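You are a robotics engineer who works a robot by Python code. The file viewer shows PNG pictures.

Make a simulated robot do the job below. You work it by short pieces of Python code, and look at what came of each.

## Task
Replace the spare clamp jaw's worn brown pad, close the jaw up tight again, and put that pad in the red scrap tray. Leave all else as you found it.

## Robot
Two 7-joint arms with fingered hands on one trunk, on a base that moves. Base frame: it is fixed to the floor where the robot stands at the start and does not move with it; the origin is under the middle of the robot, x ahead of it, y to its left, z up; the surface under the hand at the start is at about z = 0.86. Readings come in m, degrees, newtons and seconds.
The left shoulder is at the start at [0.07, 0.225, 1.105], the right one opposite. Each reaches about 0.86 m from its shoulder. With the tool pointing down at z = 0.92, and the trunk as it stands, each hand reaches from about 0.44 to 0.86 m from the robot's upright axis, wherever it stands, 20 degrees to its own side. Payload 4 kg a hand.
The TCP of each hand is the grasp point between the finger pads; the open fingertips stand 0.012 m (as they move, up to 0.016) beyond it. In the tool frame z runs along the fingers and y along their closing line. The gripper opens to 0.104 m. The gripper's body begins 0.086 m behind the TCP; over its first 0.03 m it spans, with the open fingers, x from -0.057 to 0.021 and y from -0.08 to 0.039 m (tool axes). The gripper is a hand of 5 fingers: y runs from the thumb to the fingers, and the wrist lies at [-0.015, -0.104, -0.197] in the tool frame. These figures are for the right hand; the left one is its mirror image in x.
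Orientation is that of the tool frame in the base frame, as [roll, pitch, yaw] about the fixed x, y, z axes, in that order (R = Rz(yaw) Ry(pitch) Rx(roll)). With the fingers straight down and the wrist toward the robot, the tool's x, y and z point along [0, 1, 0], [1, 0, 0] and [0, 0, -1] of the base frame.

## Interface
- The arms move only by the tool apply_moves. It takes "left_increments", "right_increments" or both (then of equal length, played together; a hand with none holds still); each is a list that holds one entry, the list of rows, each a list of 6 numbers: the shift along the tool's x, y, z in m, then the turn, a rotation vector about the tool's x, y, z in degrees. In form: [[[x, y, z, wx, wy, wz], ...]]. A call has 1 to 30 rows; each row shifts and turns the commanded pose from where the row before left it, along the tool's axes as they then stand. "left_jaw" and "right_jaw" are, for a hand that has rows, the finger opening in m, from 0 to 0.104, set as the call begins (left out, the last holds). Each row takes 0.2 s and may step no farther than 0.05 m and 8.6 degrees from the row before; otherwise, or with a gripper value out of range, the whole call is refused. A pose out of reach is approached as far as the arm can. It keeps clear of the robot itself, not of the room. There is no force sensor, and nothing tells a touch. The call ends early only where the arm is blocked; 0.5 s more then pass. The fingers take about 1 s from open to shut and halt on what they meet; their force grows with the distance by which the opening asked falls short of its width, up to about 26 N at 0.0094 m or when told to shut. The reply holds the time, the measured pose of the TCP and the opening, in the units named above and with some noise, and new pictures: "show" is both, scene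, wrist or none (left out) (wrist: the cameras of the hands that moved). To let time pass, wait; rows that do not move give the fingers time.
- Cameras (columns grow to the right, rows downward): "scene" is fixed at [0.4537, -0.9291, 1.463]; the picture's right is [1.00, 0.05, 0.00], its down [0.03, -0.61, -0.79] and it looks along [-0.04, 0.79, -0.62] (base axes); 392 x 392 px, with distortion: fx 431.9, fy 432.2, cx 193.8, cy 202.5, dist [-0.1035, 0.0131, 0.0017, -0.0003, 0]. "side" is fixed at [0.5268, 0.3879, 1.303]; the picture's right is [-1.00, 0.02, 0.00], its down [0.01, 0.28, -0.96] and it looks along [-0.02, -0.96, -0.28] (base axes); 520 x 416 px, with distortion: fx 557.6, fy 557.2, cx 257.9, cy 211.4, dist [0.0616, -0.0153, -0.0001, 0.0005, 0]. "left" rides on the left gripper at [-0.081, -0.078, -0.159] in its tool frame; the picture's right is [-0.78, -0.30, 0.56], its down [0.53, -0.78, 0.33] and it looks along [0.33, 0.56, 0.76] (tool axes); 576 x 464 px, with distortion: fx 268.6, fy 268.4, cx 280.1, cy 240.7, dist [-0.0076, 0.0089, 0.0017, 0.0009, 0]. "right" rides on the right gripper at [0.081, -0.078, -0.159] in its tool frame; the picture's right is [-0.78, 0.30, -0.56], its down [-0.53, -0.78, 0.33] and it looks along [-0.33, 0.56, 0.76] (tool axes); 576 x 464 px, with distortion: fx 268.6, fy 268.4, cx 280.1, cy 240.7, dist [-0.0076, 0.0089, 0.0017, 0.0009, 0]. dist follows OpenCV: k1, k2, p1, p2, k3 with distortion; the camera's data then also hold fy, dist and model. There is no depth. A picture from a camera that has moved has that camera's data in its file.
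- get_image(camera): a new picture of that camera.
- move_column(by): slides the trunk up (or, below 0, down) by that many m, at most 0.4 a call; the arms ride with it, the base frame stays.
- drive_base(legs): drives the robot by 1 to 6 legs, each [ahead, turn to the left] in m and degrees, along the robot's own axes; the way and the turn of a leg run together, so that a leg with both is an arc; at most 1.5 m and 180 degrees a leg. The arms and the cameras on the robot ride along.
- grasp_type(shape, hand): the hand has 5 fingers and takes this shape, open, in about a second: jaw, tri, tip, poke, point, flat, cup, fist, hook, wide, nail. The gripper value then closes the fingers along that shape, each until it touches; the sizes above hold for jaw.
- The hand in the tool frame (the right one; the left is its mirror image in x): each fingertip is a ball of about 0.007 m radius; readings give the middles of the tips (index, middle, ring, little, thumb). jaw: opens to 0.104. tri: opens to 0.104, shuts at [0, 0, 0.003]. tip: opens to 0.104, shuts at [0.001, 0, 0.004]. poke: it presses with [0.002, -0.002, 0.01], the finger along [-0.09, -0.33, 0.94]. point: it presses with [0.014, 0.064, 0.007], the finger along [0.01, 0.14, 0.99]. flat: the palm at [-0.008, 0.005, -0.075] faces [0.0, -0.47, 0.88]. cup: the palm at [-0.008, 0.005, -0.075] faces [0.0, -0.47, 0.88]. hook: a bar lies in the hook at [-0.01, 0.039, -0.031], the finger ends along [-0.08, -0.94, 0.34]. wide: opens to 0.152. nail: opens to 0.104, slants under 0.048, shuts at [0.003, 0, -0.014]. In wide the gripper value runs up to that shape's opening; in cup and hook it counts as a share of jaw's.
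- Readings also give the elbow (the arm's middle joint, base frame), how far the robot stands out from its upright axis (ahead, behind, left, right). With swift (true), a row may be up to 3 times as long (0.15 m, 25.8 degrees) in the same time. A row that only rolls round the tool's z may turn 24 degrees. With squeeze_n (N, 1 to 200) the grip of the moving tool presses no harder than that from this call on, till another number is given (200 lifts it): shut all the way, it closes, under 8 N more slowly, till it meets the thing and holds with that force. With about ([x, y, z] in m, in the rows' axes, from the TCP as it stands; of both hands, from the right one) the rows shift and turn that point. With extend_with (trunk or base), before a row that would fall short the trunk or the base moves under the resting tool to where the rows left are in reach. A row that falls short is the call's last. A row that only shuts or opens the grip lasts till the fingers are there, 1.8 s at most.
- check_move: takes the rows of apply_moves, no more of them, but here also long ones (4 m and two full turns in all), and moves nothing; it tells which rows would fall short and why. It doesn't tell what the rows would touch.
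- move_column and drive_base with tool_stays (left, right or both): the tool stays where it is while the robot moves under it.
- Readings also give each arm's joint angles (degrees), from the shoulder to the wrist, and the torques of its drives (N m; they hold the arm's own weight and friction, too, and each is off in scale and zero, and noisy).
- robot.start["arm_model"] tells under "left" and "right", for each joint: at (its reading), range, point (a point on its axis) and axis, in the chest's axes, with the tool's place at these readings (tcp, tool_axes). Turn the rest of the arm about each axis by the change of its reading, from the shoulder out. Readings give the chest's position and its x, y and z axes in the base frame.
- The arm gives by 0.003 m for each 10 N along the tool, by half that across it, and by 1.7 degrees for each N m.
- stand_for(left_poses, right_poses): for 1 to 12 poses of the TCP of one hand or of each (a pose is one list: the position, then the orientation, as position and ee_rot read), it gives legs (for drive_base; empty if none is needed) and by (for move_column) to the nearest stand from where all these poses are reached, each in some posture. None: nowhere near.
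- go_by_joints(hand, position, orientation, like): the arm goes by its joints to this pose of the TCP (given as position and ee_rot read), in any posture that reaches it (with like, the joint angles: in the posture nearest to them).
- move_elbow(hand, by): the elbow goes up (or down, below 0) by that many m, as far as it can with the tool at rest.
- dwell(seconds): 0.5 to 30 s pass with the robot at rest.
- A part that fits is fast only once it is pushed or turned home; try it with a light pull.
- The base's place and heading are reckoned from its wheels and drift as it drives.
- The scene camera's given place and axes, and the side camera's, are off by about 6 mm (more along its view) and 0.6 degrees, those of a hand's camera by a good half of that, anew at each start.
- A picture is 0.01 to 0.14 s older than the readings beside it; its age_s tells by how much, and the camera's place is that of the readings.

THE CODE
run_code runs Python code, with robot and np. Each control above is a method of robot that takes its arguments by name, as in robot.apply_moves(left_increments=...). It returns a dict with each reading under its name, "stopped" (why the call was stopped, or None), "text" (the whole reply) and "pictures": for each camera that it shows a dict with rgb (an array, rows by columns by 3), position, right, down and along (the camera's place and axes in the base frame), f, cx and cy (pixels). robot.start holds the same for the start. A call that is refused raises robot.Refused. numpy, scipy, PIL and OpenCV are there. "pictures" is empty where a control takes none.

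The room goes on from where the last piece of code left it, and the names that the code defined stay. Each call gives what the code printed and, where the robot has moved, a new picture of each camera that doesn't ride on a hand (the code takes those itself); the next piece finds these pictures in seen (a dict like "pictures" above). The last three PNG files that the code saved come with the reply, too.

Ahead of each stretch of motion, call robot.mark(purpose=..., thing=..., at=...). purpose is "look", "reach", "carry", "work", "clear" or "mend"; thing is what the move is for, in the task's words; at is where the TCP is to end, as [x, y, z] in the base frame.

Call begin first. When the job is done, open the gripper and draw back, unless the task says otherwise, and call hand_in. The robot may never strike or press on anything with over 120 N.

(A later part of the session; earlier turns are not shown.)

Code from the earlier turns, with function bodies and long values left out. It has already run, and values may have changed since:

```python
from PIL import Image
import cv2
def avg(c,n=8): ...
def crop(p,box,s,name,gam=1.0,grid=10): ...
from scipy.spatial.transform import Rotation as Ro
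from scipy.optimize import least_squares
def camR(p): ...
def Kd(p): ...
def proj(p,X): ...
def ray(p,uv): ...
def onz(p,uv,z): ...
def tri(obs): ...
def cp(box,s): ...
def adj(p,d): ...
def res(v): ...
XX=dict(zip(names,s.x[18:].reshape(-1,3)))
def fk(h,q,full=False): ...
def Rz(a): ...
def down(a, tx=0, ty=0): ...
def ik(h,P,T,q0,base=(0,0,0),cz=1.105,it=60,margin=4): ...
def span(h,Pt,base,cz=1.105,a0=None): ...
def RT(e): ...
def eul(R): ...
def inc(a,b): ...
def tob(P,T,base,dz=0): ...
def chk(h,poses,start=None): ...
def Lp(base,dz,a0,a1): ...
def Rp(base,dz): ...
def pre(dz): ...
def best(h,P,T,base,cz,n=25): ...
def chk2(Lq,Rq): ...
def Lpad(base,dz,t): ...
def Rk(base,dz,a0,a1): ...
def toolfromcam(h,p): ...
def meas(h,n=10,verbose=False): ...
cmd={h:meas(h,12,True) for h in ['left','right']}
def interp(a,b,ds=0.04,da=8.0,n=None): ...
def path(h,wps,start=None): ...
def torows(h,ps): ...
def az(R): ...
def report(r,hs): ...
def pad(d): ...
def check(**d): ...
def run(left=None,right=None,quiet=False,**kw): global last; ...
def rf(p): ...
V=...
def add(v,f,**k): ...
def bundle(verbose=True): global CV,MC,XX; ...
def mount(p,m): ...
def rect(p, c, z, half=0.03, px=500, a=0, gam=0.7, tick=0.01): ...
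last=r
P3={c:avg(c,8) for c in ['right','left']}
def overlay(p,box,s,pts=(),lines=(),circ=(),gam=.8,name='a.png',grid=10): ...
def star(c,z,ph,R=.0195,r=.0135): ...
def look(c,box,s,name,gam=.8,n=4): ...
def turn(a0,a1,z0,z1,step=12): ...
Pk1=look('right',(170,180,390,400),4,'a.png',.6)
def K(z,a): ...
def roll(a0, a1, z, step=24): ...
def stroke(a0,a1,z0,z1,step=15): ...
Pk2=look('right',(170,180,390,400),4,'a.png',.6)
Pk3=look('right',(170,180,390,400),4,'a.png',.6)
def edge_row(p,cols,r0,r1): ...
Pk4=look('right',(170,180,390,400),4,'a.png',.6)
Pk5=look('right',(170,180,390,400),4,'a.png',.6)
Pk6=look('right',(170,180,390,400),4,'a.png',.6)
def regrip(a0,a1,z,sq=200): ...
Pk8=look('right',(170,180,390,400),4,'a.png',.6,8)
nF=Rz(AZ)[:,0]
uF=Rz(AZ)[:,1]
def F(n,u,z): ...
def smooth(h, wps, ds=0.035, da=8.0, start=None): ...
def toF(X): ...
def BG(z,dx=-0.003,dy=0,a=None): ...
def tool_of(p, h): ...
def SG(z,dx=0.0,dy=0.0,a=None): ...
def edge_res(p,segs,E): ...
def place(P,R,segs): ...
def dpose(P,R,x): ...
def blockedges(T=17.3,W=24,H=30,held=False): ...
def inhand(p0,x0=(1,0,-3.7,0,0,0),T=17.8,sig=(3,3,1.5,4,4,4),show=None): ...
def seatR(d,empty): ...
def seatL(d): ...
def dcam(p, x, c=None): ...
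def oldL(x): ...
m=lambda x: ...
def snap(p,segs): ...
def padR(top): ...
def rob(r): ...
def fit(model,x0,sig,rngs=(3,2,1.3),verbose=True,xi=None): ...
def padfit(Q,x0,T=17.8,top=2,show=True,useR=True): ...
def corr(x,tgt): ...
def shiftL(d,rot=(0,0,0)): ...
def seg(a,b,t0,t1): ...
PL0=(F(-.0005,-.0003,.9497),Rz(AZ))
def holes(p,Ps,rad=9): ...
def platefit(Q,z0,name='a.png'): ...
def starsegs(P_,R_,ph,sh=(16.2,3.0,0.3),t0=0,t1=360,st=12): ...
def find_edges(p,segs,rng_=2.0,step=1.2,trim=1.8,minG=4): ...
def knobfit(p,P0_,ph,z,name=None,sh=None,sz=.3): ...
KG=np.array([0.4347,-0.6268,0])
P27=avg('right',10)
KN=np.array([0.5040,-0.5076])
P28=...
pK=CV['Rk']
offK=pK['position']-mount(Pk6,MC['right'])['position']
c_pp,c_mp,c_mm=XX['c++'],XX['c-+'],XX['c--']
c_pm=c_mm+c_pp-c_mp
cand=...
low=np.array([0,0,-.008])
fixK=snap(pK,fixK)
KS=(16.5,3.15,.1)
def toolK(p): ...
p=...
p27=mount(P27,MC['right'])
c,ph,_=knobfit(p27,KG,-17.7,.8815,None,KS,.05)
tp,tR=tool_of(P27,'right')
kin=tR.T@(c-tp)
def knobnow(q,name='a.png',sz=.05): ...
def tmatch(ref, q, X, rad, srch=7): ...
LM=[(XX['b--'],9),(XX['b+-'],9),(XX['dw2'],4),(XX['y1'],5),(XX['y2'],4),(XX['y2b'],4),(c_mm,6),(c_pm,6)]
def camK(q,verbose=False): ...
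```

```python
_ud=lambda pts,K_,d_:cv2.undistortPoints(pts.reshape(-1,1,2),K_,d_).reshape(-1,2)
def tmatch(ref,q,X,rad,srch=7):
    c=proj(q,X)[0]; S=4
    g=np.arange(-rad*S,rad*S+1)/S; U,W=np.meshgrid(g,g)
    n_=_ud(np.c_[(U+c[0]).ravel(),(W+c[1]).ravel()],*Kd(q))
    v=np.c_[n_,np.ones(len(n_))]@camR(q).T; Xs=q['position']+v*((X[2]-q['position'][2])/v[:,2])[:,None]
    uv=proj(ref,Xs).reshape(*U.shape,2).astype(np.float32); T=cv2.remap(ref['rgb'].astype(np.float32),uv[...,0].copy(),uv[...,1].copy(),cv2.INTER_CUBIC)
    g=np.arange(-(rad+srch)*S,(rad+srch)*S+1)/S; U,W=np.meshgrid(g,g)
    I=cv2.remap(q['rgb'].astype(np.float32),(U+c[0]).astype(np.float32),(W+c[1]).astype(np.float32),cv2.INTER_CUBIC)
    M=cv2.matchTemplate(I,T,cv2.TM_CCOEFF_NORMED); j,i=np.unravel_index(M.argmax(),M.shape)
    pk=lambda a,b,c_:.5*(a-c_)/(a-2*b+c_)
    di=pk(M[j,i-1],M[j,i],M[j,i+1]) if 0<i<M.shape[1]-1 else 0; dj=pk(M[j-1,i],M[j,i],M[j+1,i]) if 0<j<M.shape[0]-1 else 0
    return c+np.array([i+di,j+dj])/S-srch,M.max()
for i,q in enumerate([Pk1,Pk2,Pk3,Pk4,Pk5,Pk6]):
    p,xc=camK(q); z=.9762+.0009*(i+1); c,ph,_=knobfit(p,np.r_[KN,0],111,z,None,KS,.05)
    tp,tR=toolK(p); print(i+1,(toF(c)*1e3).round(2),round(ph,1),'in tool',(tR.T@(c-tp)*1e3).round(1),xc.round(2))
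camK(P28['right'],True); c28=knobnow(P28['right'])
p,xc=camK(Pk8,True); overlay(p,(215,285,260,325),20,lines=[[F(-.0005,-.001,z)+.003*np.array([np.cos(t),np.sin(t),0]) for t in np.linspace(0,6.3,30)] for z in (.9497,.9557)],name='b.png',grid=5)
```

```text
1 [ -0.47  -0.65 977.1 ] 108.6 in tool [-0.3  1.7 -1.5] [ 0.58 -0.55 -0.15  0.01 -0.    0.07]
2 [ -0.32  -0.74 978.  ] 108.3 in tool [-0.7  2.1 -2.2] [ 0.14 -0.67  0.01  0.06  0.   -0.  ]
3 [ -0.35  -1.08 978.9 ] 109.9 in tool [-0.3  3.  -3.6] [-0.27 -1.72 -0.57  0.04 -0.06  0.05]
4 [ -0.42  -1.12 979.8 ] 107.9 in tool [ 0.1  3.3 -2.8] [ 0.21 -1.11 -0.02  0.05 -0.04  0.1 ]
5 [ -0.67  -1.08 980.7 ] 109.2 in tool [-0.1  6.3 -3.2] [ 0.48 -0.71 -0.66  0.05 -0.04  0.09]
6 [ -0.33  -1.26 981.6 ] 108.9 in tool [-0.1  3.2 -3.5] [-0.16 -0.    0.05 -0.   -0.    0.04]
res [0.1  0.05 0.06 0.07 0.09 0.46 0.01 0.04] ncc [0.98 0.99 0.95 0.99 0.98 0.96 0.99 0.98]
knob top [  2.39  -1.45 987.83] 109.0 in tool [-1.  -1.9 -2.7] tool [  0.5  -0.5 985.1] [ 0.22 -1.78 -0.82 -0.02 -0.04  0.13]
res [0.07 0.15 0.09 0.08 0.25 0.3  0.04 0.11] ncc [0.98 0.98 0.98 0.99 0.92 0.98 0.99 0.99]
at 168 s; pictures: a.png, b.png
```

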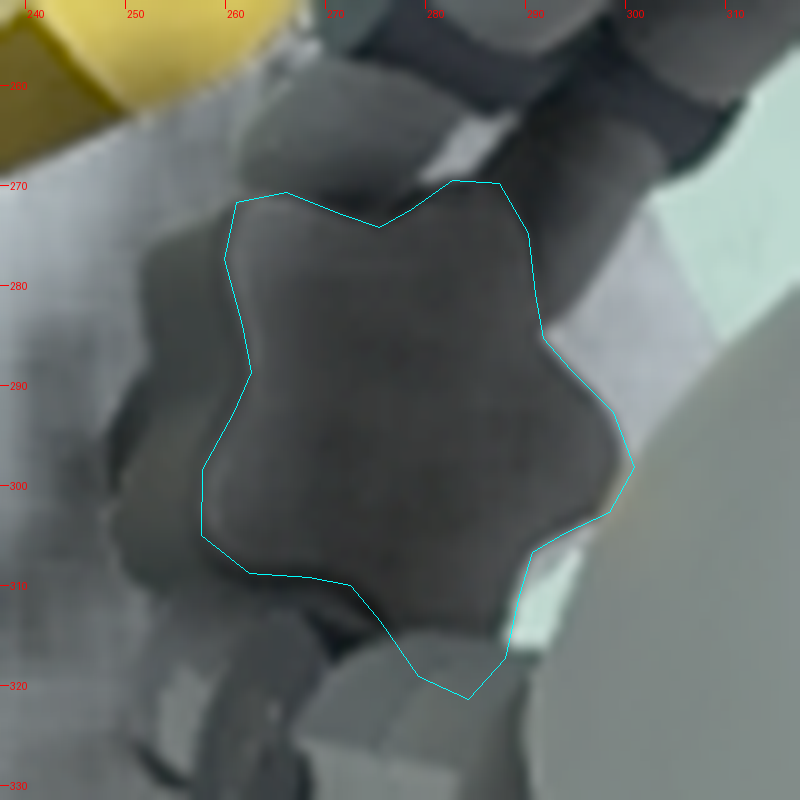

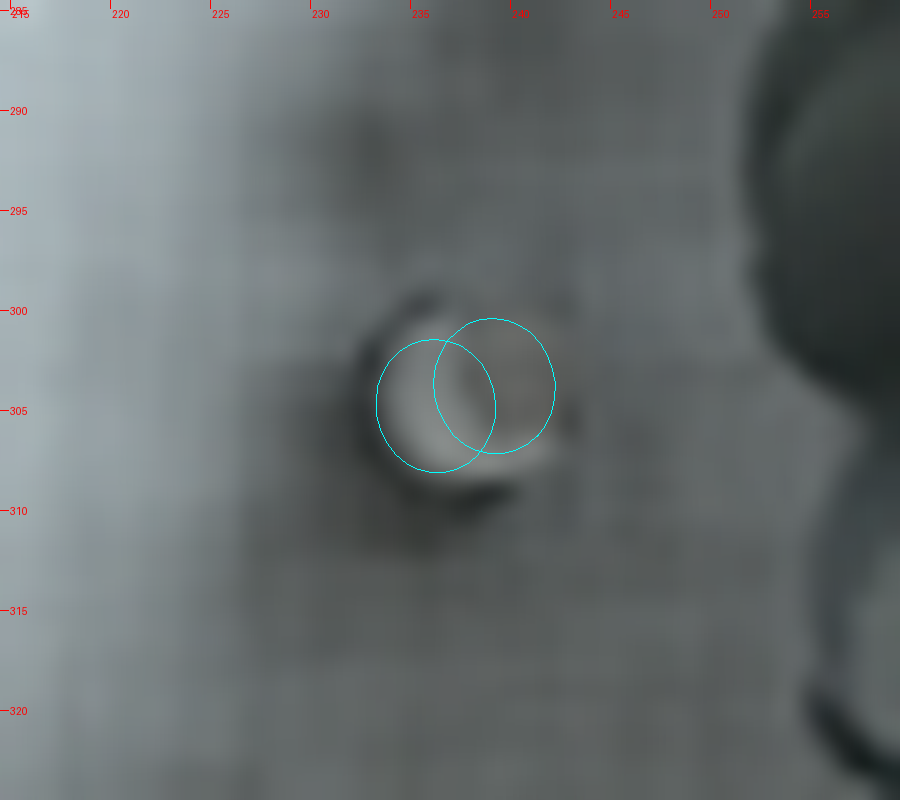

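```python
def shiftR(n,u,z): return (cmd['right'][0]+(n*nF+u*uF+np.array([0,0,z]))*1e-3,cmd['right'][1])
robot.mark(purpose='work',thing='start the star knob on the stud',at=[KN[0],KN[1],.978])
r=run(right=interp(cmd['right'],shiftR(-2.6,.7,-3.8),n=3))
P29={c:avg(c,12) for c in ['right','left']}
c29=knobnow(P29['right']); crop(P29['left'],(340,60,410,130),14,'c.png',.6)
```

```text
right t 168.6 pos [ 0.5025 -0.5054  0.9812] az 110.6 err mm [ 0.5  1.8 -0.5] deg [ 0.1 -0.2  0.4] w 0.0239 
   q [87.9, 24.2, -95.5, 62.0, 128.6, -83.6, -92.6] tau [17.77, 0.09, 7.04, 0.85, 0.71, 0.0, -0.15] elbow [0.2606, -0.699, 1.2106]
knob top [ -0.06  -1.22 983.71] 109.0 in tool [-1.  -2.  -2.7] tool [ -2.1  -0.2 981. ] [ 0.47 -1.04 -0.02  0.04  0.04  0.02]
at 169 s; pictures: scene, side, a.png, c.png
```

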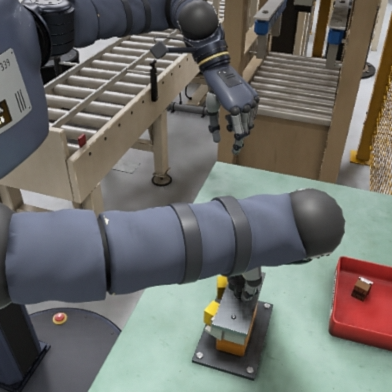

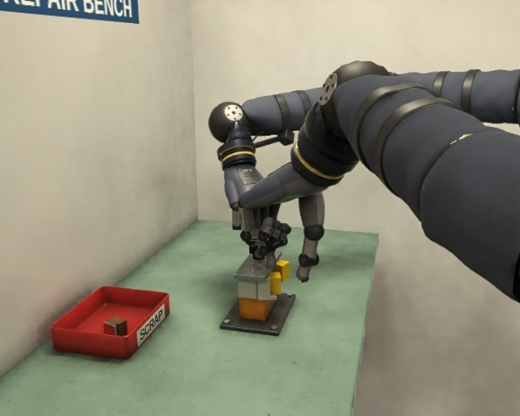

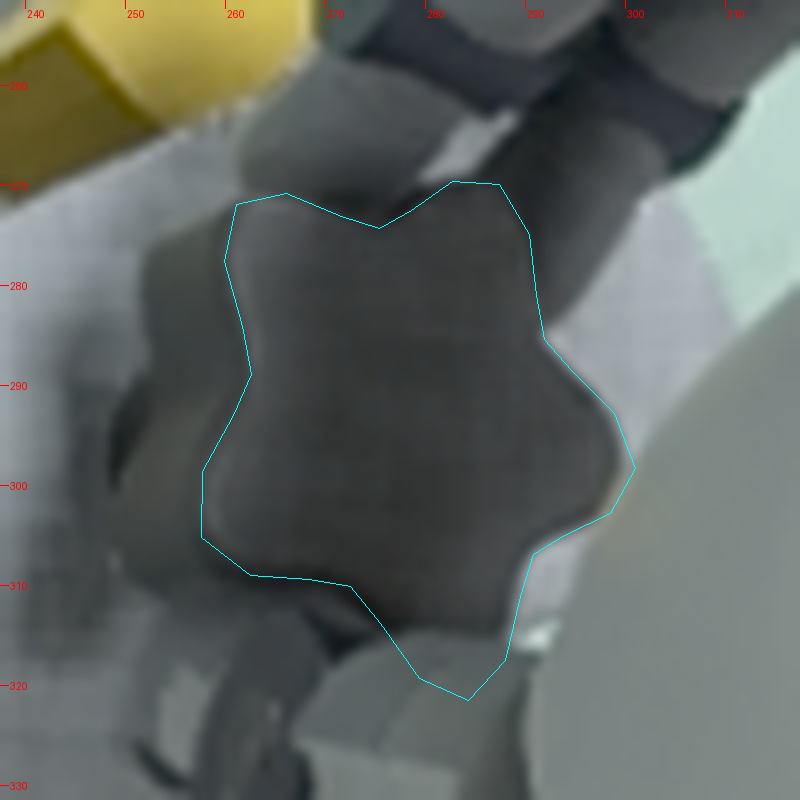

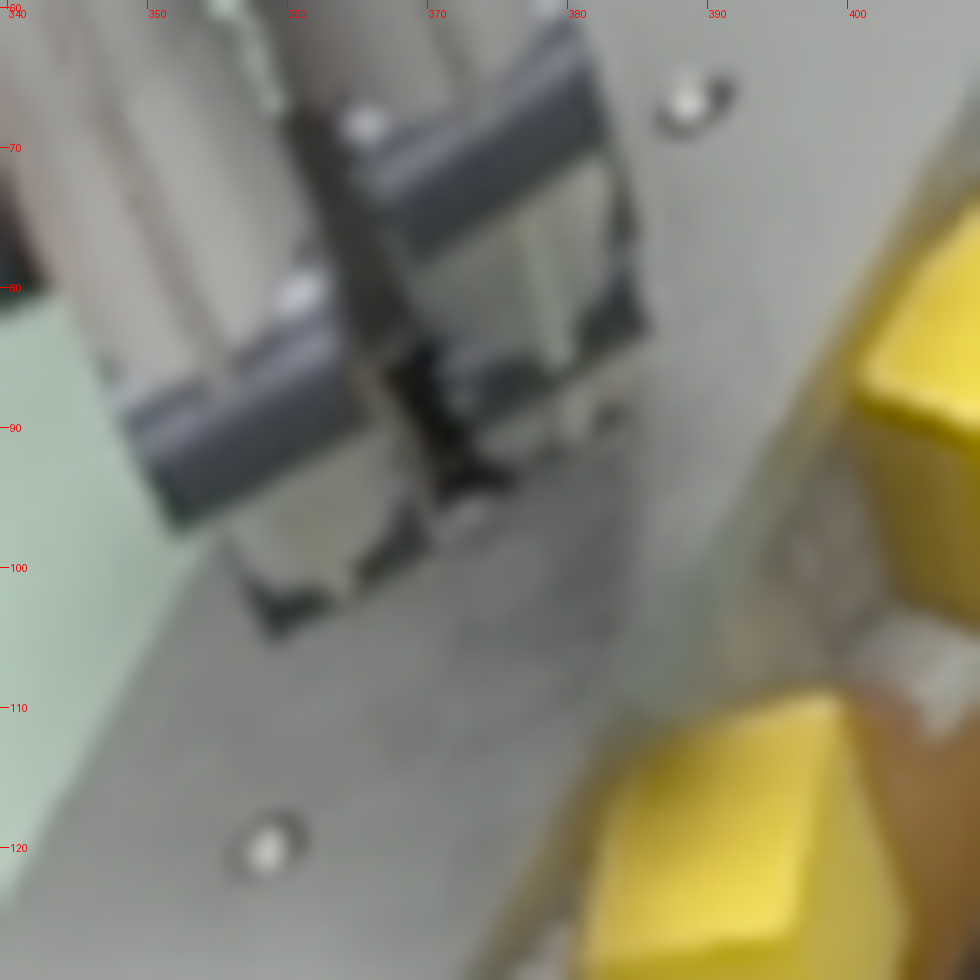

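```python
r=run(right=interp(cmd['right'],shiftR(-.3,.5,-4.5),n=4)); print(r['right_fingertips'])
P30={c:avg(c,12) for c in ['right','left']}
c30=knobnow(P30['right']); crop(P30['left'],(340,60,410,130),14,'c.png',.6)
```

```text
right t 169.9 pos [ 0.503  -0.5066  0.9793] az 111.2 err mm [ 1.1 -0.   2.1] deg [-0.  -0.3 -0.2] w 0.0238 
   q [88.9, 24.0, -97.6, 62.0, 130.2, -83.0, -93.6] tau [17.06, -0.62, 5.9, -0.15, 0.71, -0.43, -0.13] elbow [0.2622, -0.6976, 1.214]
[[0.0092, 0.0161, 0.0043], [-0.0096, 0.0175, 0.0032], [-0.0255, -0.0039, -0.0643], [-0.0363, -0.006, -0.0694], [-0.0002, -0.0223, 0.0025]]
knob top [ -0.32  -0.74 981.32] 109.8 in tool [-1.6 -1.7 -2.7] tool [ -2.6  -0.3 978.6] [ 0.77 -1.48  0.78  0.01  0.02  0.07]
at 170 s; pictures: scene, side, a.png, c.png
```

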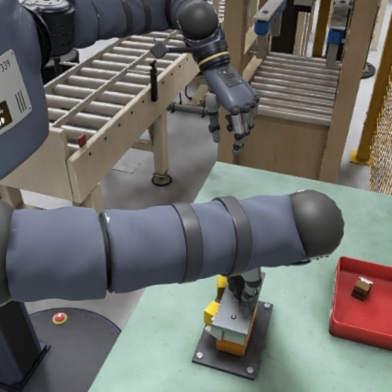

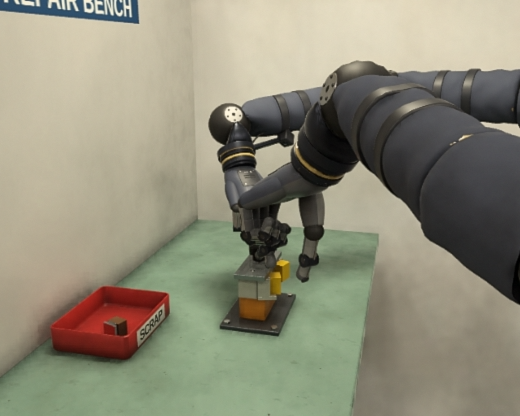

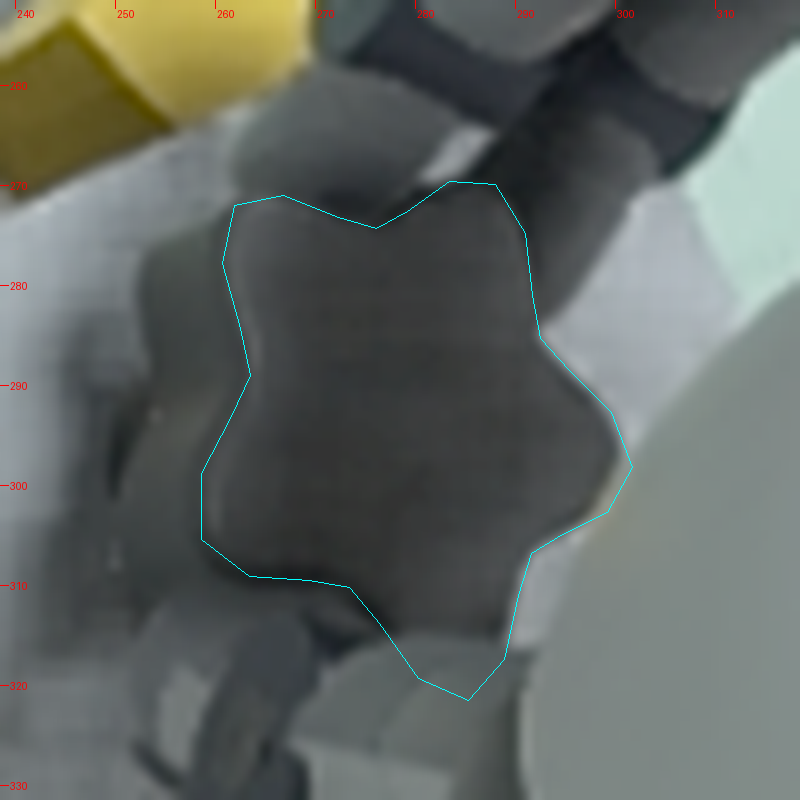

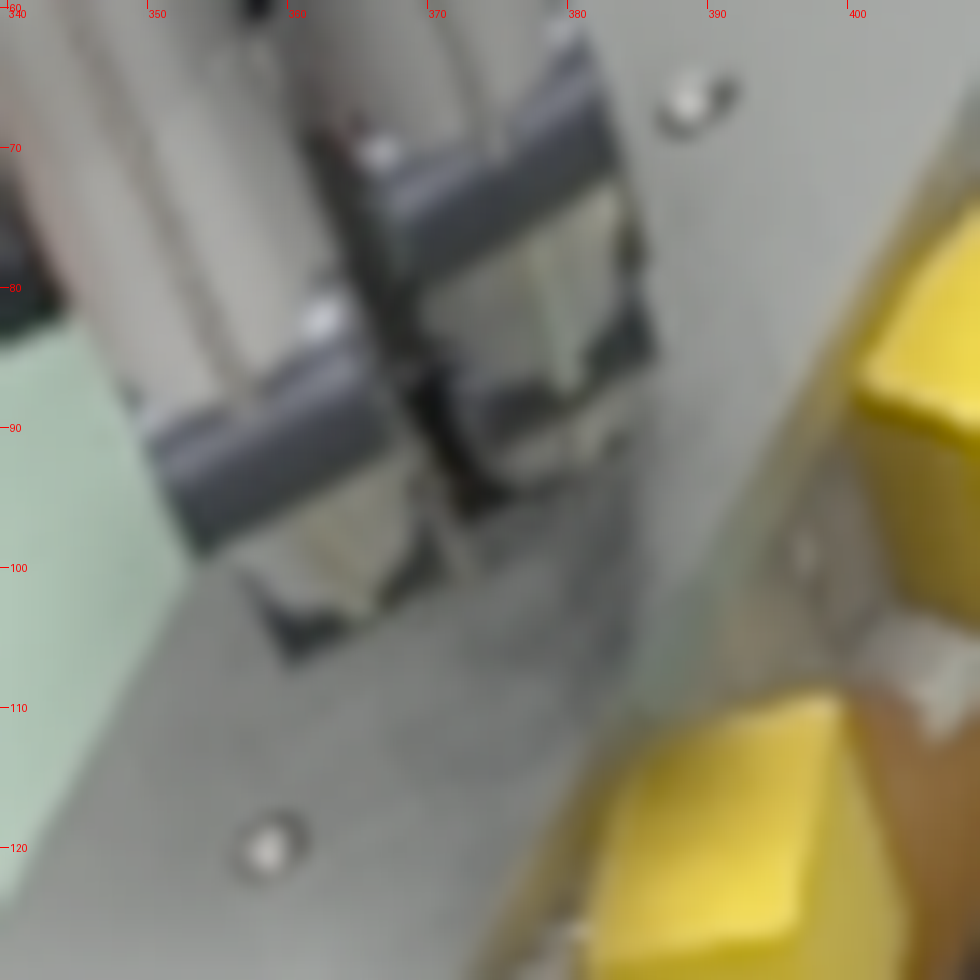

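```python
dK=np.array([-0.0014,-0.0018,0]); C_=cmd['right'][0]+cmd['right'][1]@dK; KN=C_[:2].copy(); z0=cmd['right'][0][2]; print(KN,z0)
robot.mark(purpose='work',thing='screw the star knob on',at=[KN[0],KN[1],.976])
stroke(111,-105,z0,z0-.0008,10)
qa=avg('right',6); zA=toolfromcam('right',qa)[0]
r=run(right=path('right',[K(z0+.004,-105)+(.002,)])); qb=avg('right',6); print(meas('right',1)[0]-zA, r['right_fingertips'])
pa_=mount(qa,MC['right']); pb_=dict(pa_); pb_['rgb']=qb['rgb']
for k in ['dw1','dw2']: print(k,tmatch(pa_,pb_,XX[k],6,5)[0]-proj(pa_,XX[k])[0],'4.8 mm up would give',proj(pa_,XX[k]-[0,0,.0048])[0]-proj(pa_,XX[k])[0])
Image.fromarray(np.hstack([np.array(crop(q,(220,220,330,360),5,None,.6)) for q in (qa,qb)])).save('a.png')
```

```text
[ 0.5038 -0.5078] 0.9772000000000001
right t 174.7 pos [ 0.5043 -0.5088  0.9778] az -104.8 err mm [-0.4  1.1  1.4] deg [-0.3  0.5 -0.2] w 0.0238 
   q [98.7, 7.1, -112.8, 74.9, 87.8, -105.1, 153.9] tau [16.54, 0.11, 5.47, -2.1, -0.61, -0.15, -0.07] elbow [0.3024, -0.6117, 1.2678]
    [ 0.5052 -0.5074  0.9772] [[0.0093, 0.0139, 0.0027], [-0.0096, 0.0175, 0.0032], [0.0008, -0.0206, 0.0027]]
right t 175.4 pos [ 0.5038 -0.5096  0.9784] az -104.9 err mm [-0.9  0.3 -2.8] deg [-0.1  0.1 -0.1] w 0.0232 
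   q [98.7, 7.1, -112.6, 74.6, 88.1, -105.3, 153.5] tau [21.62, 1.95, 7.02, -2.66, -1.2, -1.02, -0.01] elbow [0.3011, -0.615, 1.2655]
[-0.0016 -0.0003  0.0014] [[0.0091, 0.0143, 0.0027], [-0.0096, 0.0175, 0.0032], [-0.0255, -0.0039, -0.0643], [-0.0363, -0.006, -0.0694], [0.0005, -0.0213, 0.0028]]
dw1 [-0.5689 -0.1807] 4.8 mm up would give [-2.8898  0.2416]
dw2 [-0.0287  0.0345] 4.8 mm up would give [-2.9006  1.5734]
at 175 s; pictures: scene, side, a.png
```

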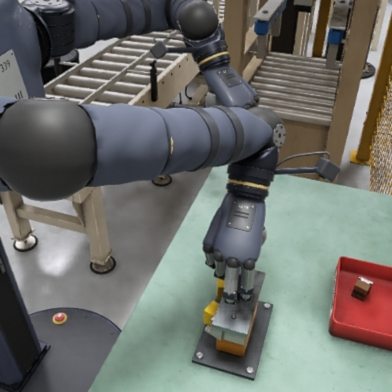

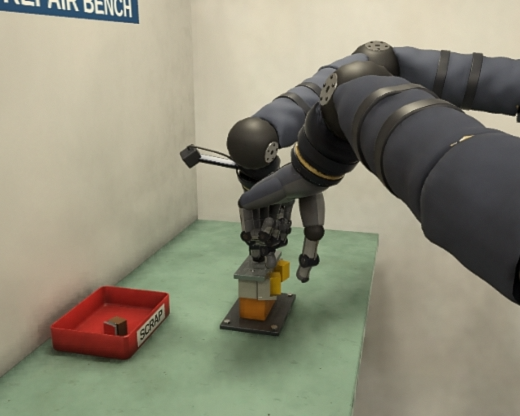

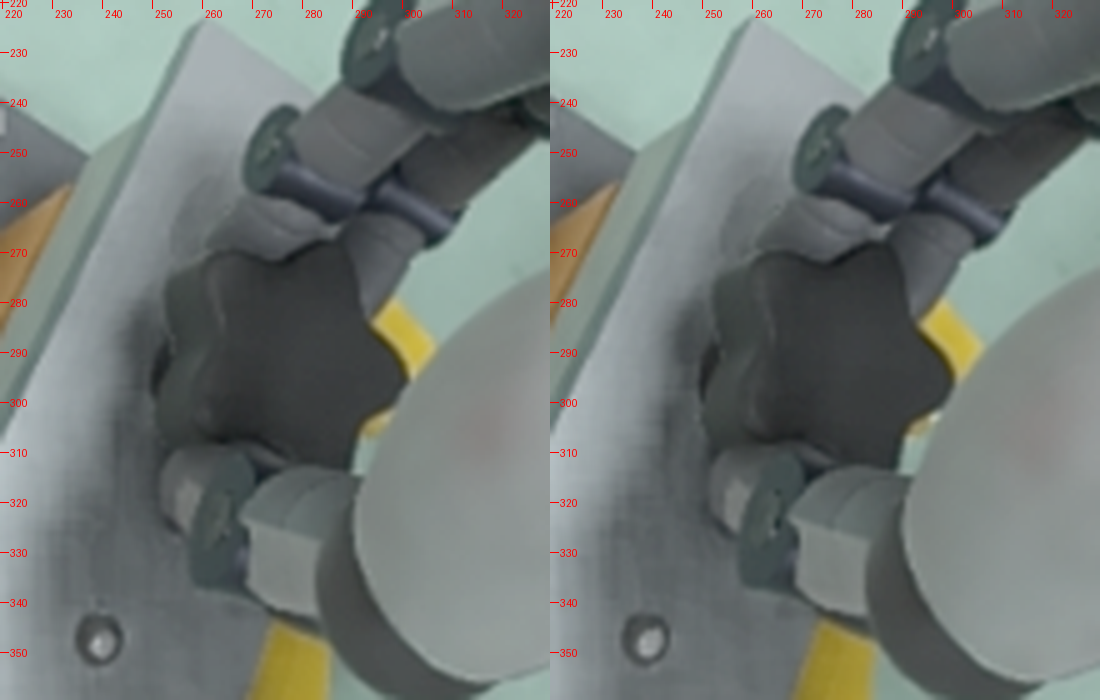

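```python
KN=np.array([0.5040,-0.5076]); dK=np.array([0,0.0005,0])
def regrip(a0,a1,z,sq=200):
    run(right=[(np.array([cmd['right'][0][0],cmd['right'][0][1],z]),cmd['right'][1])],right_jaw=0.055,quiet=True)
    run(right=[(np.array([KN[0],KN[1],z]),down(a0))]+roll(a0,a1,z,22)+[K(z,a1)],quiet=True)
    return run(right=[cmd['right']],right_jaw=0.0,squeeze_n=sq,quiet=True)
def lag(name=None):
    q=avg('right',5); p=mount(q,MC['right']); tp,tR=tool_of(q,'right'); f=np.array(last['right_fingertips'])
    c0=tp+tR@[0,(f[0,1]+f[1,1])/4+f[4,1]/2+.001,-.0027]
    c,ph,_=knobfit(p,c0,az(tR)-2,c0[2],name,KS,.05); return round(ph-az(tR),1),round(az(tR),1)
for k in range(2,6):
    z=.9813-.00075*(k-1)-.0025
    r=regrip(-105,111,z,14); l0=lag()
    if r['stopped']: break
    stroke(111,-105,z,z-.00075,15); l1=lag('a.png'); print('stroke',k,l0,l1)
    if last['stopped'] or abs(l1[1]+105)>2 or abs(l1[0]-l0[0])>7: break
crop(avg('left',6),(320,40,430,150),9,'c.png',.6)
```

```text
right t 185.2 pos [ 0.5034 -0.508   0.9782] az -105.1 err mm [-0.7 -0.9  0.9] deg [-0.1  0.2  0.1] w 0.0254 
   q [95.9, 7.9, -108.4, 74.6, 84.4, -108.2, 153.6] tau [18.17, -0.86, 7.08, -0.89, -0.13, -0.75, -0.21] elbow [0.3034, -0.617, 1.2523]
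    [ 0.5041 -0.5064  0.9782] [[0.009, 0.0197, 0.0037], [-0.0089, 0.0196, 0.0025], [0.0014, -0.0199, 0.0034]]
stroke 2 (np.float64(-0.6), np.float64(111.0)) (np.float64(-2.1), np.float64(-104.9))
right t 195.3 pos [ 0.5033 -0.508   0.9779] az -104.8 err mm [-0.8 -0.9  1.3] deg [-0.2  0.4 -0.2] w 0.0237 
   q [96.5, 7.9, -108.7, 75.0, 84.5, -108.2, 153.6] tau [18.91, -0.13, 7.73, -1.75, -0.53, -0.09, -0.05] elbow [0.3021, -0.6187, 1.2517]
    [ 0.5049 -0.5059  0.9762] [[0.0089, 0.0192, 0.0039], [-0.0089, 0.0177, 0.0039], [0.0011, -0.02, 0.0015]]
stroke 3 (np.float64(-1.5), np.float64(111.0)) (np.float64(-0.6), np.float64(-104.7))
right t 205.6 pos [ 0.5037 -0.5097  0.9777] az -104.9 err mm [-0.4 -2.6  1.9] deg [-0.2  0.6 -0.1] w 0.0223 
   q [94.6, 8.3, -106.9, 74.8, 82.3, -109.0, 153.8] tau [18.71, -0.64, 6.64, -0.72, -0.43, -0.21, -0.14] elbow [0.3021, -0.6212, 1.2493]
    [ 0.504  -0.5068  0.9767] [[0.0092, 0.0195, 0.004], [-0.0088, 0.0156, 0.0042], [-0.0001, -0.02, 0.003]]
stroke 4 (np.float64(-0.4), np.float64(110.8)) (np.float64(2.6), np.float64(-104.9))
right t 216.2 pos [ 0.5034 -0.5077  0.9791] az -104.9 err mm [-0.7 -0.6  4. ] deg [ 0.1  0.3 -0.1] w 0.0251 
   q [95.5, 8.3, -107.5, 74.9, 83.6, -108.6, 153.5] tau [17.89, 0.02, 6.83, -1.75, -0.71, -0.52, -0.18] elbow [0.3048, -0.6188, 1.2505]
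    [ 0.5043 -0.5059  0.9781] [[0.0089, 0.021, 0.004], [-0.0092, 0.0163, 0.0032], [-0.0002, -0.0188, 0.0011]]
stroke 5 (np.float64(2.8), np.float64(110.8)) (np.float64(0.4), np.float64(-104.9))
at 216 s; pictures: scene, side, a.png, c.png
```

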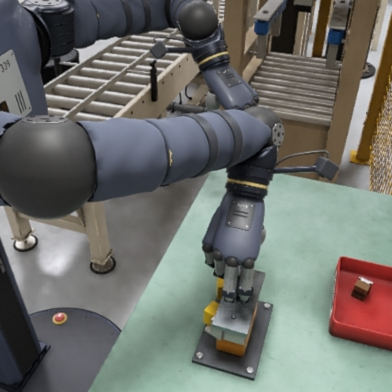

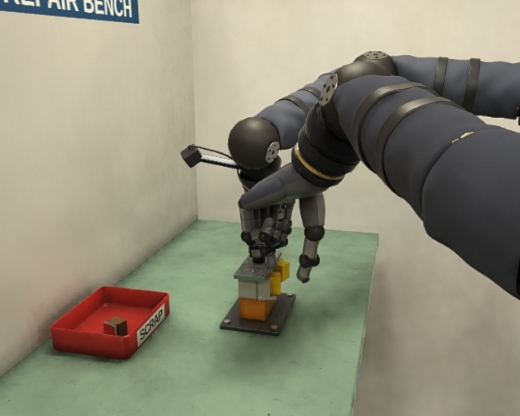

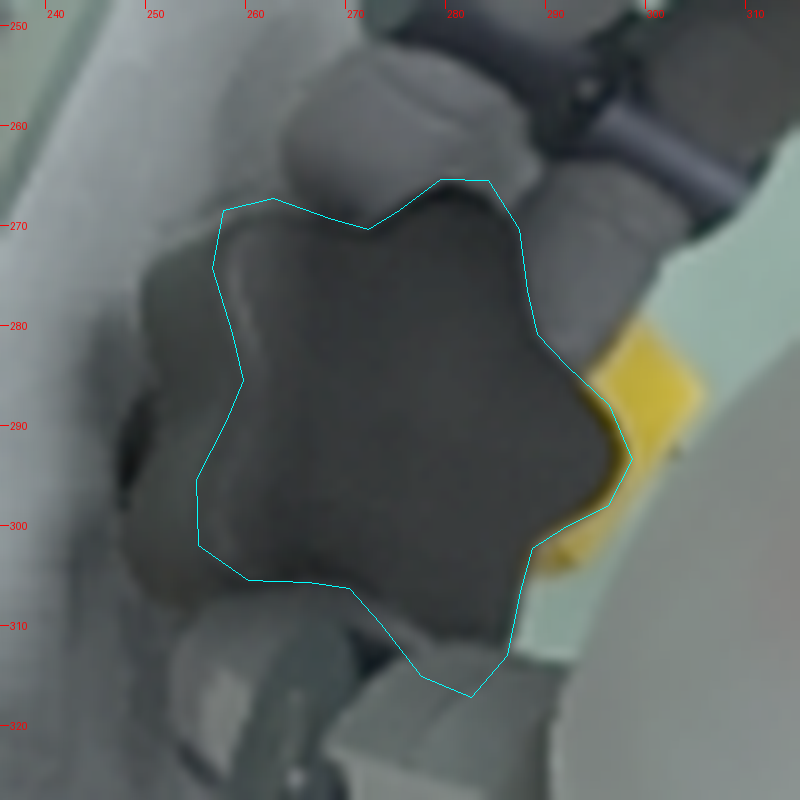

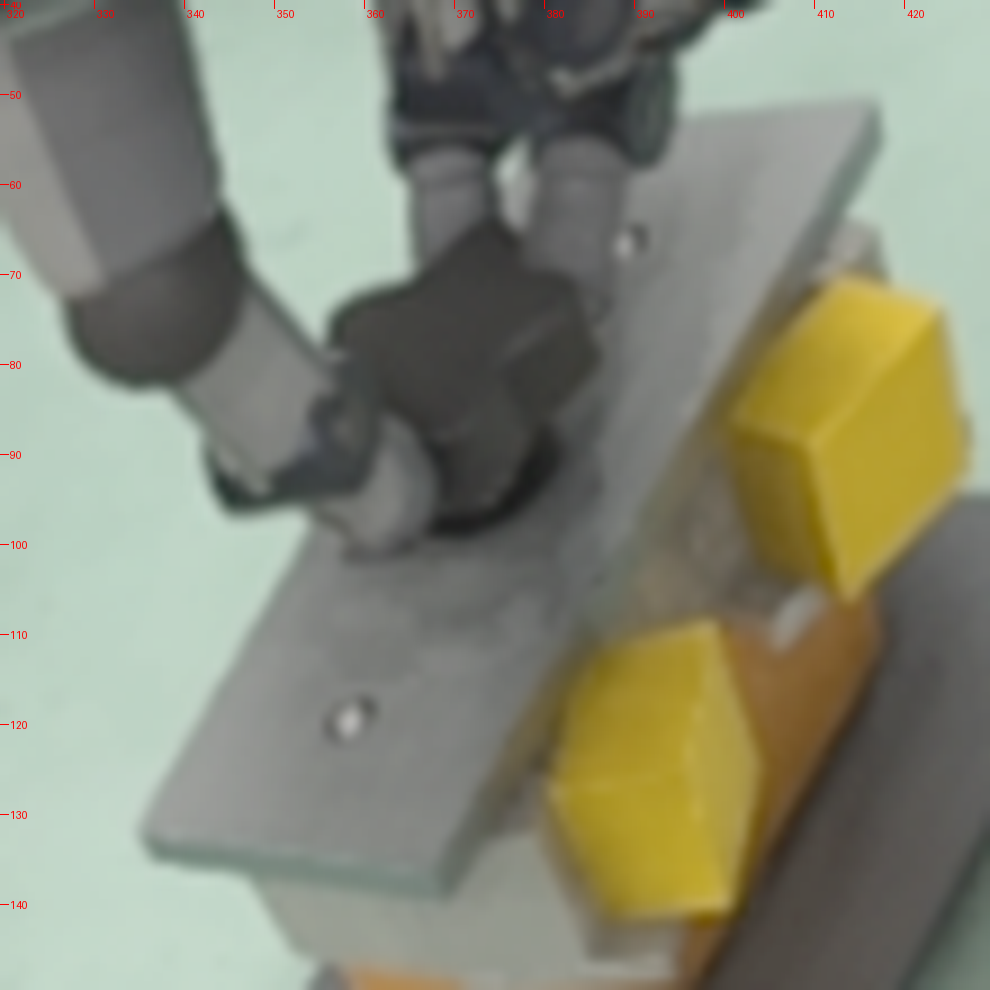

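```python
p3=CV['R3']; off3=p3['position']-mount(P3['right'],MC['right'])['position']
LM3=[(XX['b+-'],8),(XX['b++'],8),(XX['b-+'],7),(XX['dw2'],4),(XX['dw1'],4),(c_pp,6),(c_pm,6)]
def cam3(q,verbose=False):
    p=adj(mount(q,MC['right']),np.r_[off3,0,0,0]); ms=[tmatch(p3,p,X,rd,5) for X,rd in LM3]
    Xs=np.array([l[0] for l in LM3]); uv=np.array([m[0] for m in ms]); sg=np.array([1,1,1,*[.12]*3])
    s=least_squares(lambda x:np.r_[rob((proj(dcam(p,x,PL0[0]),Xs)-uv).ravel()/.2),x/sg],np.zeros(6),x_scale=sg); p=dcam(p,s.x,PL0[0])
    if verbose: print('res',np.linalg.norm(proj(p,Xs)-uv,axis=1).round(2),'ncc',np.round([m[1] for m in ms],2),s.x.round(2))
    return p
cs,phs,_=knobfit(p3,np.r_[KN,0],-105,.9762,None,KS,.05); print('seated',toF(cs)*1e3,phs)
def knobz(p,ph,z0=.978,name=None,ax=None):
    ax=cs if ax is None else ax
    m=lambda x:[(p,starsegs(np.array([ax[0]+x[2]*1e-3,ax[1]+x[3]*1e-3,z0+x[0]*1e-3]),np.eye(3),ph+x[1],KS))]
    x=fit(m,[0,0,0,0],[4,10,.12,.12],rngs=(4,2.5,1.5,1.3),verbose=False)
    if name:
        uv=proj(p,np.r_[ax[:2],z0])[0].astype(int); overlay(p,(uv[0]-40,uv[1]-40,uv[0]+40,uv[1]+40),10,lines=m(x)[0][1],gam=.6,name=name)
    return round(z0*1e3+x[0],2),round(ph+x[1],1)
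p=cam3(qa,True); print('after stroke 1',knobz(p,-105,.9805),toolK(p)[0])
q=avg('right',10); p=cam3(q,True); print('now',knobz(p,-105,.9775,'a.png'),toolK(p)[0],cmd['right'][0],last['chest position'])
```

```text
seated [  0.1641   0.0301 976.2005] -105.80647351077201
res [0.07 0.07 0.13 5.96 0.04 0.08 0.04] ncc [0.99 0.98 0.96 0.49 0.95 0.99 1.  ] [-0.65 -0.35 -0.55 -0.02  0.04  0.02]
after stroke 1 (np.float64(980.33), np.float64(-105.2)) [ 0.5048 -0.5077  0.9763]
res [0.09 0.08 0.03 6.04 0.05 0.05 0.14] ncc [0.99 0.98 0.95 0.39 0.89 0.99 0.99] [-0.   -0.28 -0.58  0.07 -0.01  0.02]
now (np.float64(977.57), np.float64(-103.4)) [ 0.5045 -0.5062  0.9772] [ 0.5041 -0.5071  0.975 ] [-0.0147, -0.2679, 1.2242]
at 216 s; pictures: a.png
```

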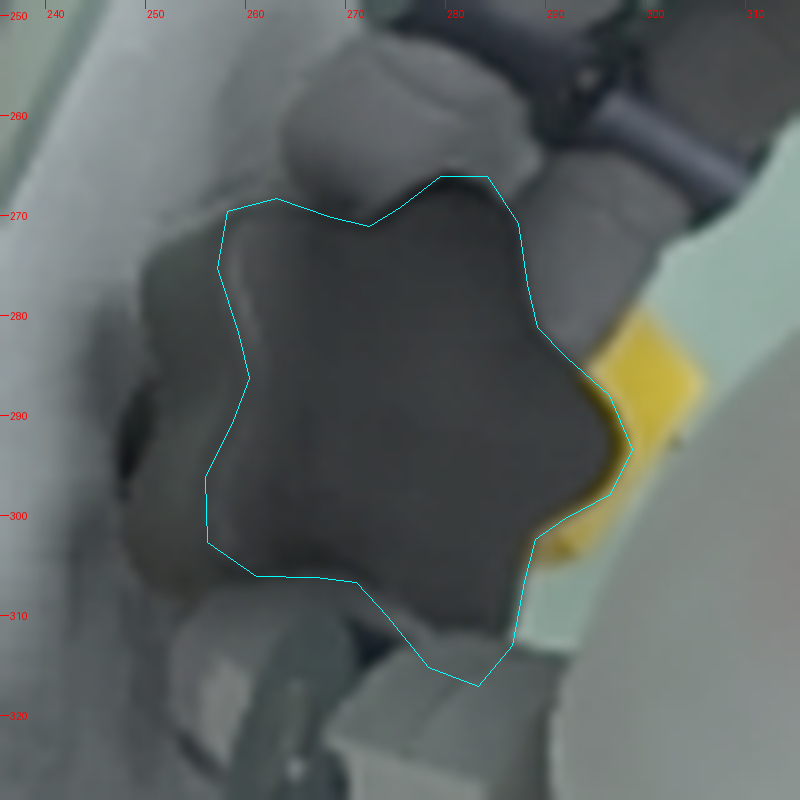

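```python
z=.9738
r=regrip(-105,111,z,14); l0=lag()
stroke(111,-105,z,z-.00075,13); l1=lag('b.png'); print(l0,l1)
q=avg('right',10); p=cam3(q,True); print('now',knobz(p,-105,.9768,'a.png'),toolK(p)[0],cmd['right'][0])
```

```text
right t 226.1 pos [ 0.5036 -0.506   0.9768] az -105.1 err mm [-0.5  1.1  3.8] deg [-0.   0.2  0.1] w 0.0252 
   q [95.8, 7.9, -108.4, 74.6, 84.4, -108.1, 153.8] tau [19.48, 0.37, 6.72, -1.45, -0.59, -0.53, -0.16] elbow [0.304, -0.6138, 1.2534]
    [ 0.5042 -0.5052  0.9774] [[0.0087, 0.0218, 0.0048], [-0.0091, 0.0176, 0.0035], [0.0003, -0.0191, 0.0022]]
(np.float64(2.1), np.float64(110.7)) (np.float64(2.3), np.float64(-105.1))
res [0.09 0.16 0.15 8.38 0.09 0.08 0.22] ncc [0.99 0.98 0.93 0.37 0.87 0.99 0.99] [ 0.48 -0.13 -1.71  0.02  0.05  0.01]
now (np.float64(976.57), np.float64(-102.5)) [ 0.5049 -0.5053  0.9754] [ 0.5041 -0.5071  0.973 ]
at 226 s; pictures: scene, side, b.png, a.png
```

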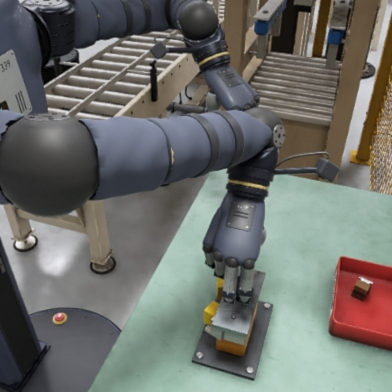

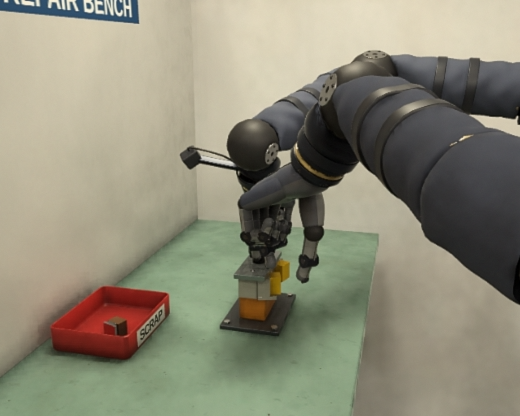

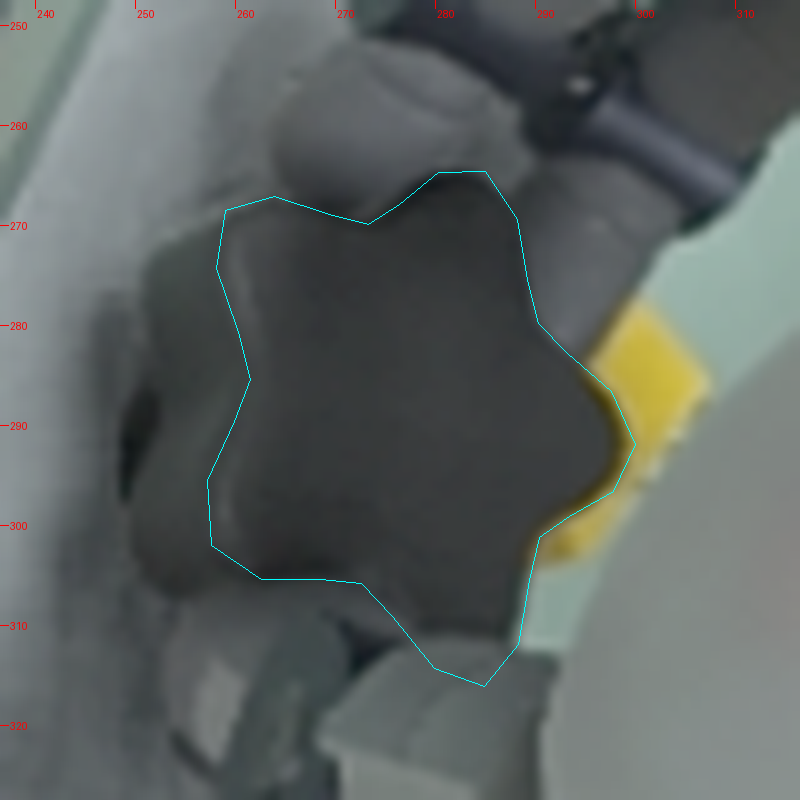

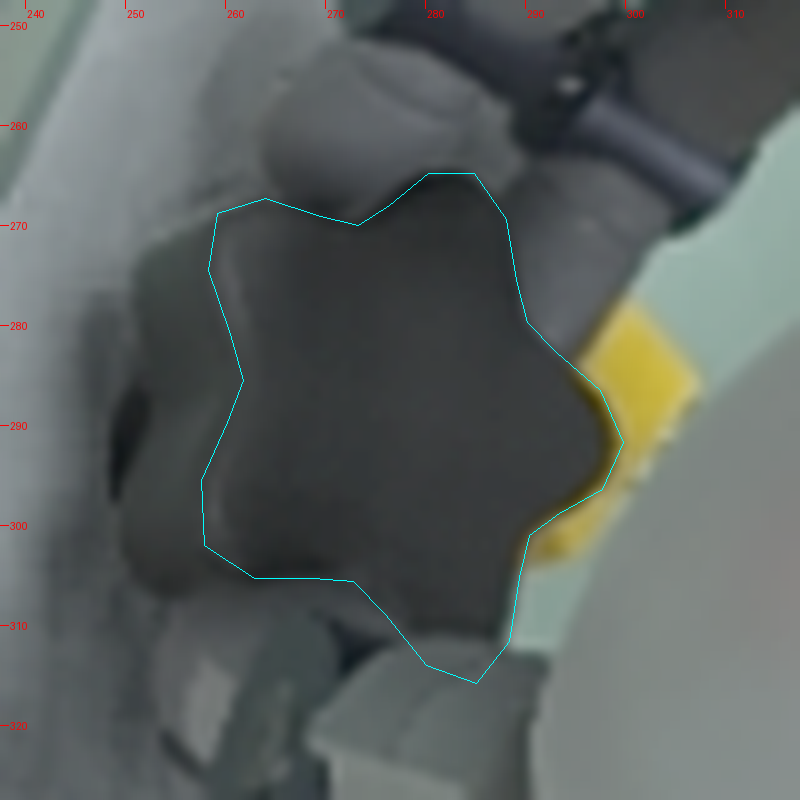

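```python
z=.9715
robot.mark(purpose='work',thing='tighten the star knob',at=[KN[0],KN[1],z])
r=regrip(-105,113,z,200); l0=lag(); print(l0,r['right_fingertips'],r['right_joint torques'])
a=113
for da in (75,25,20,20,20,20):
    r=run(right=turn(a,a-da,z,z,10 if da>30 else 7),quiet=True); a-=da; l1=lag('b.png')
    print(a,l1,'knob phase',round(l1[0]+l1[1],1),'tau',r['right_joint torques'],np.array(r['right_fingertips'])[[0,1,4]].tolist(),r['stopped'])
    if r['stopped'] or abs(l1[1]-a)>1.2 or abs(l1[0]-l0[0])>6: break
crop(avg('left',6),(320,40,430,150),9,'c.png',.6)
```

```text
(np.float64(-0.2), np.float64(112.8)) [[0.0099, 0.0164, 0.0035], [-0.0088, 0.0212, 0.0022], [-0.0248, -0.0069, -0.061], [-0.0367, -0.0078, -0.0677], [-0.0002, -0.0189, 0.0025]] [18.98, 0.39, 6.53, 0.57, 1.01, -0.03, -0.15]
38 (np.float64(1.2), np.float64(38.1)) knob phase 39.3 tau [17.69, -2.37, 9.72, 0.1, -0.04, 1.5, 0.0] [[0.0096, 0.0172, 0.0047], [-0.0105, 0.0175, 0.0032], [0.0001, -0.018, 0.0019]] None
13 (np.float64(1.9), np.float64(12.8)) knob phase 14.7 tau [16.19, -1.81, 9.44, 0.0, -0.54, 0.87, -0.17] [[0.0089, 0.0169, 0.004], [-0.011, 0.0184, 0.0024], [-0.0012, -0.0177, 0.0013]] None
-7 (np.float64(2.1), np.float64(-6.9)) knob phase -4.8 tau [15.64, -0.8, 9.03, -0.5, -1.02, 0.57, -0.03] [[0.0089, 0.0169, 0.004], [-0.011, 0.0184, 0.0024], [-0.0012, -0.0167, 0.0018]] None
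-27 (np.float64(1.0), np.float64(-27.1)) knob phase -26.1 tau [17.17, 1.36, 8.3, -1.23, -1.18, -0.41, -0.13] [[0.0089, 0.0169, 0.004], [-0.011, 0.0184, 0.0024], [-0.0012, -0.0167, 0.0018]] None
-47 (np.float64(1.3), np.float64(-47.0)) knob phase -45.7 tau [16.79, 1.1, 6.61, -0.93, -0.64, -0.96, -0.12] [[0.0089, 0.0169, 0.004], [-0.011, 0.0184, 0.0024], [-0.0012, -0.0167, 0.0018]] None
-67 (np.float64(1.7), np.float64(-67.3)) knob phase -65.6 tau [17.4, 1.76, 6.5, -0.02, -0.61, -1.27, -0.2] [[0.0089, 0.0169, 0.004], [-0.011, 0.0184, 0.0024], [-0.0012, -0.0167, 0.0018]] None
at 240 s; pictures: scene, side, b.png, c.png
```

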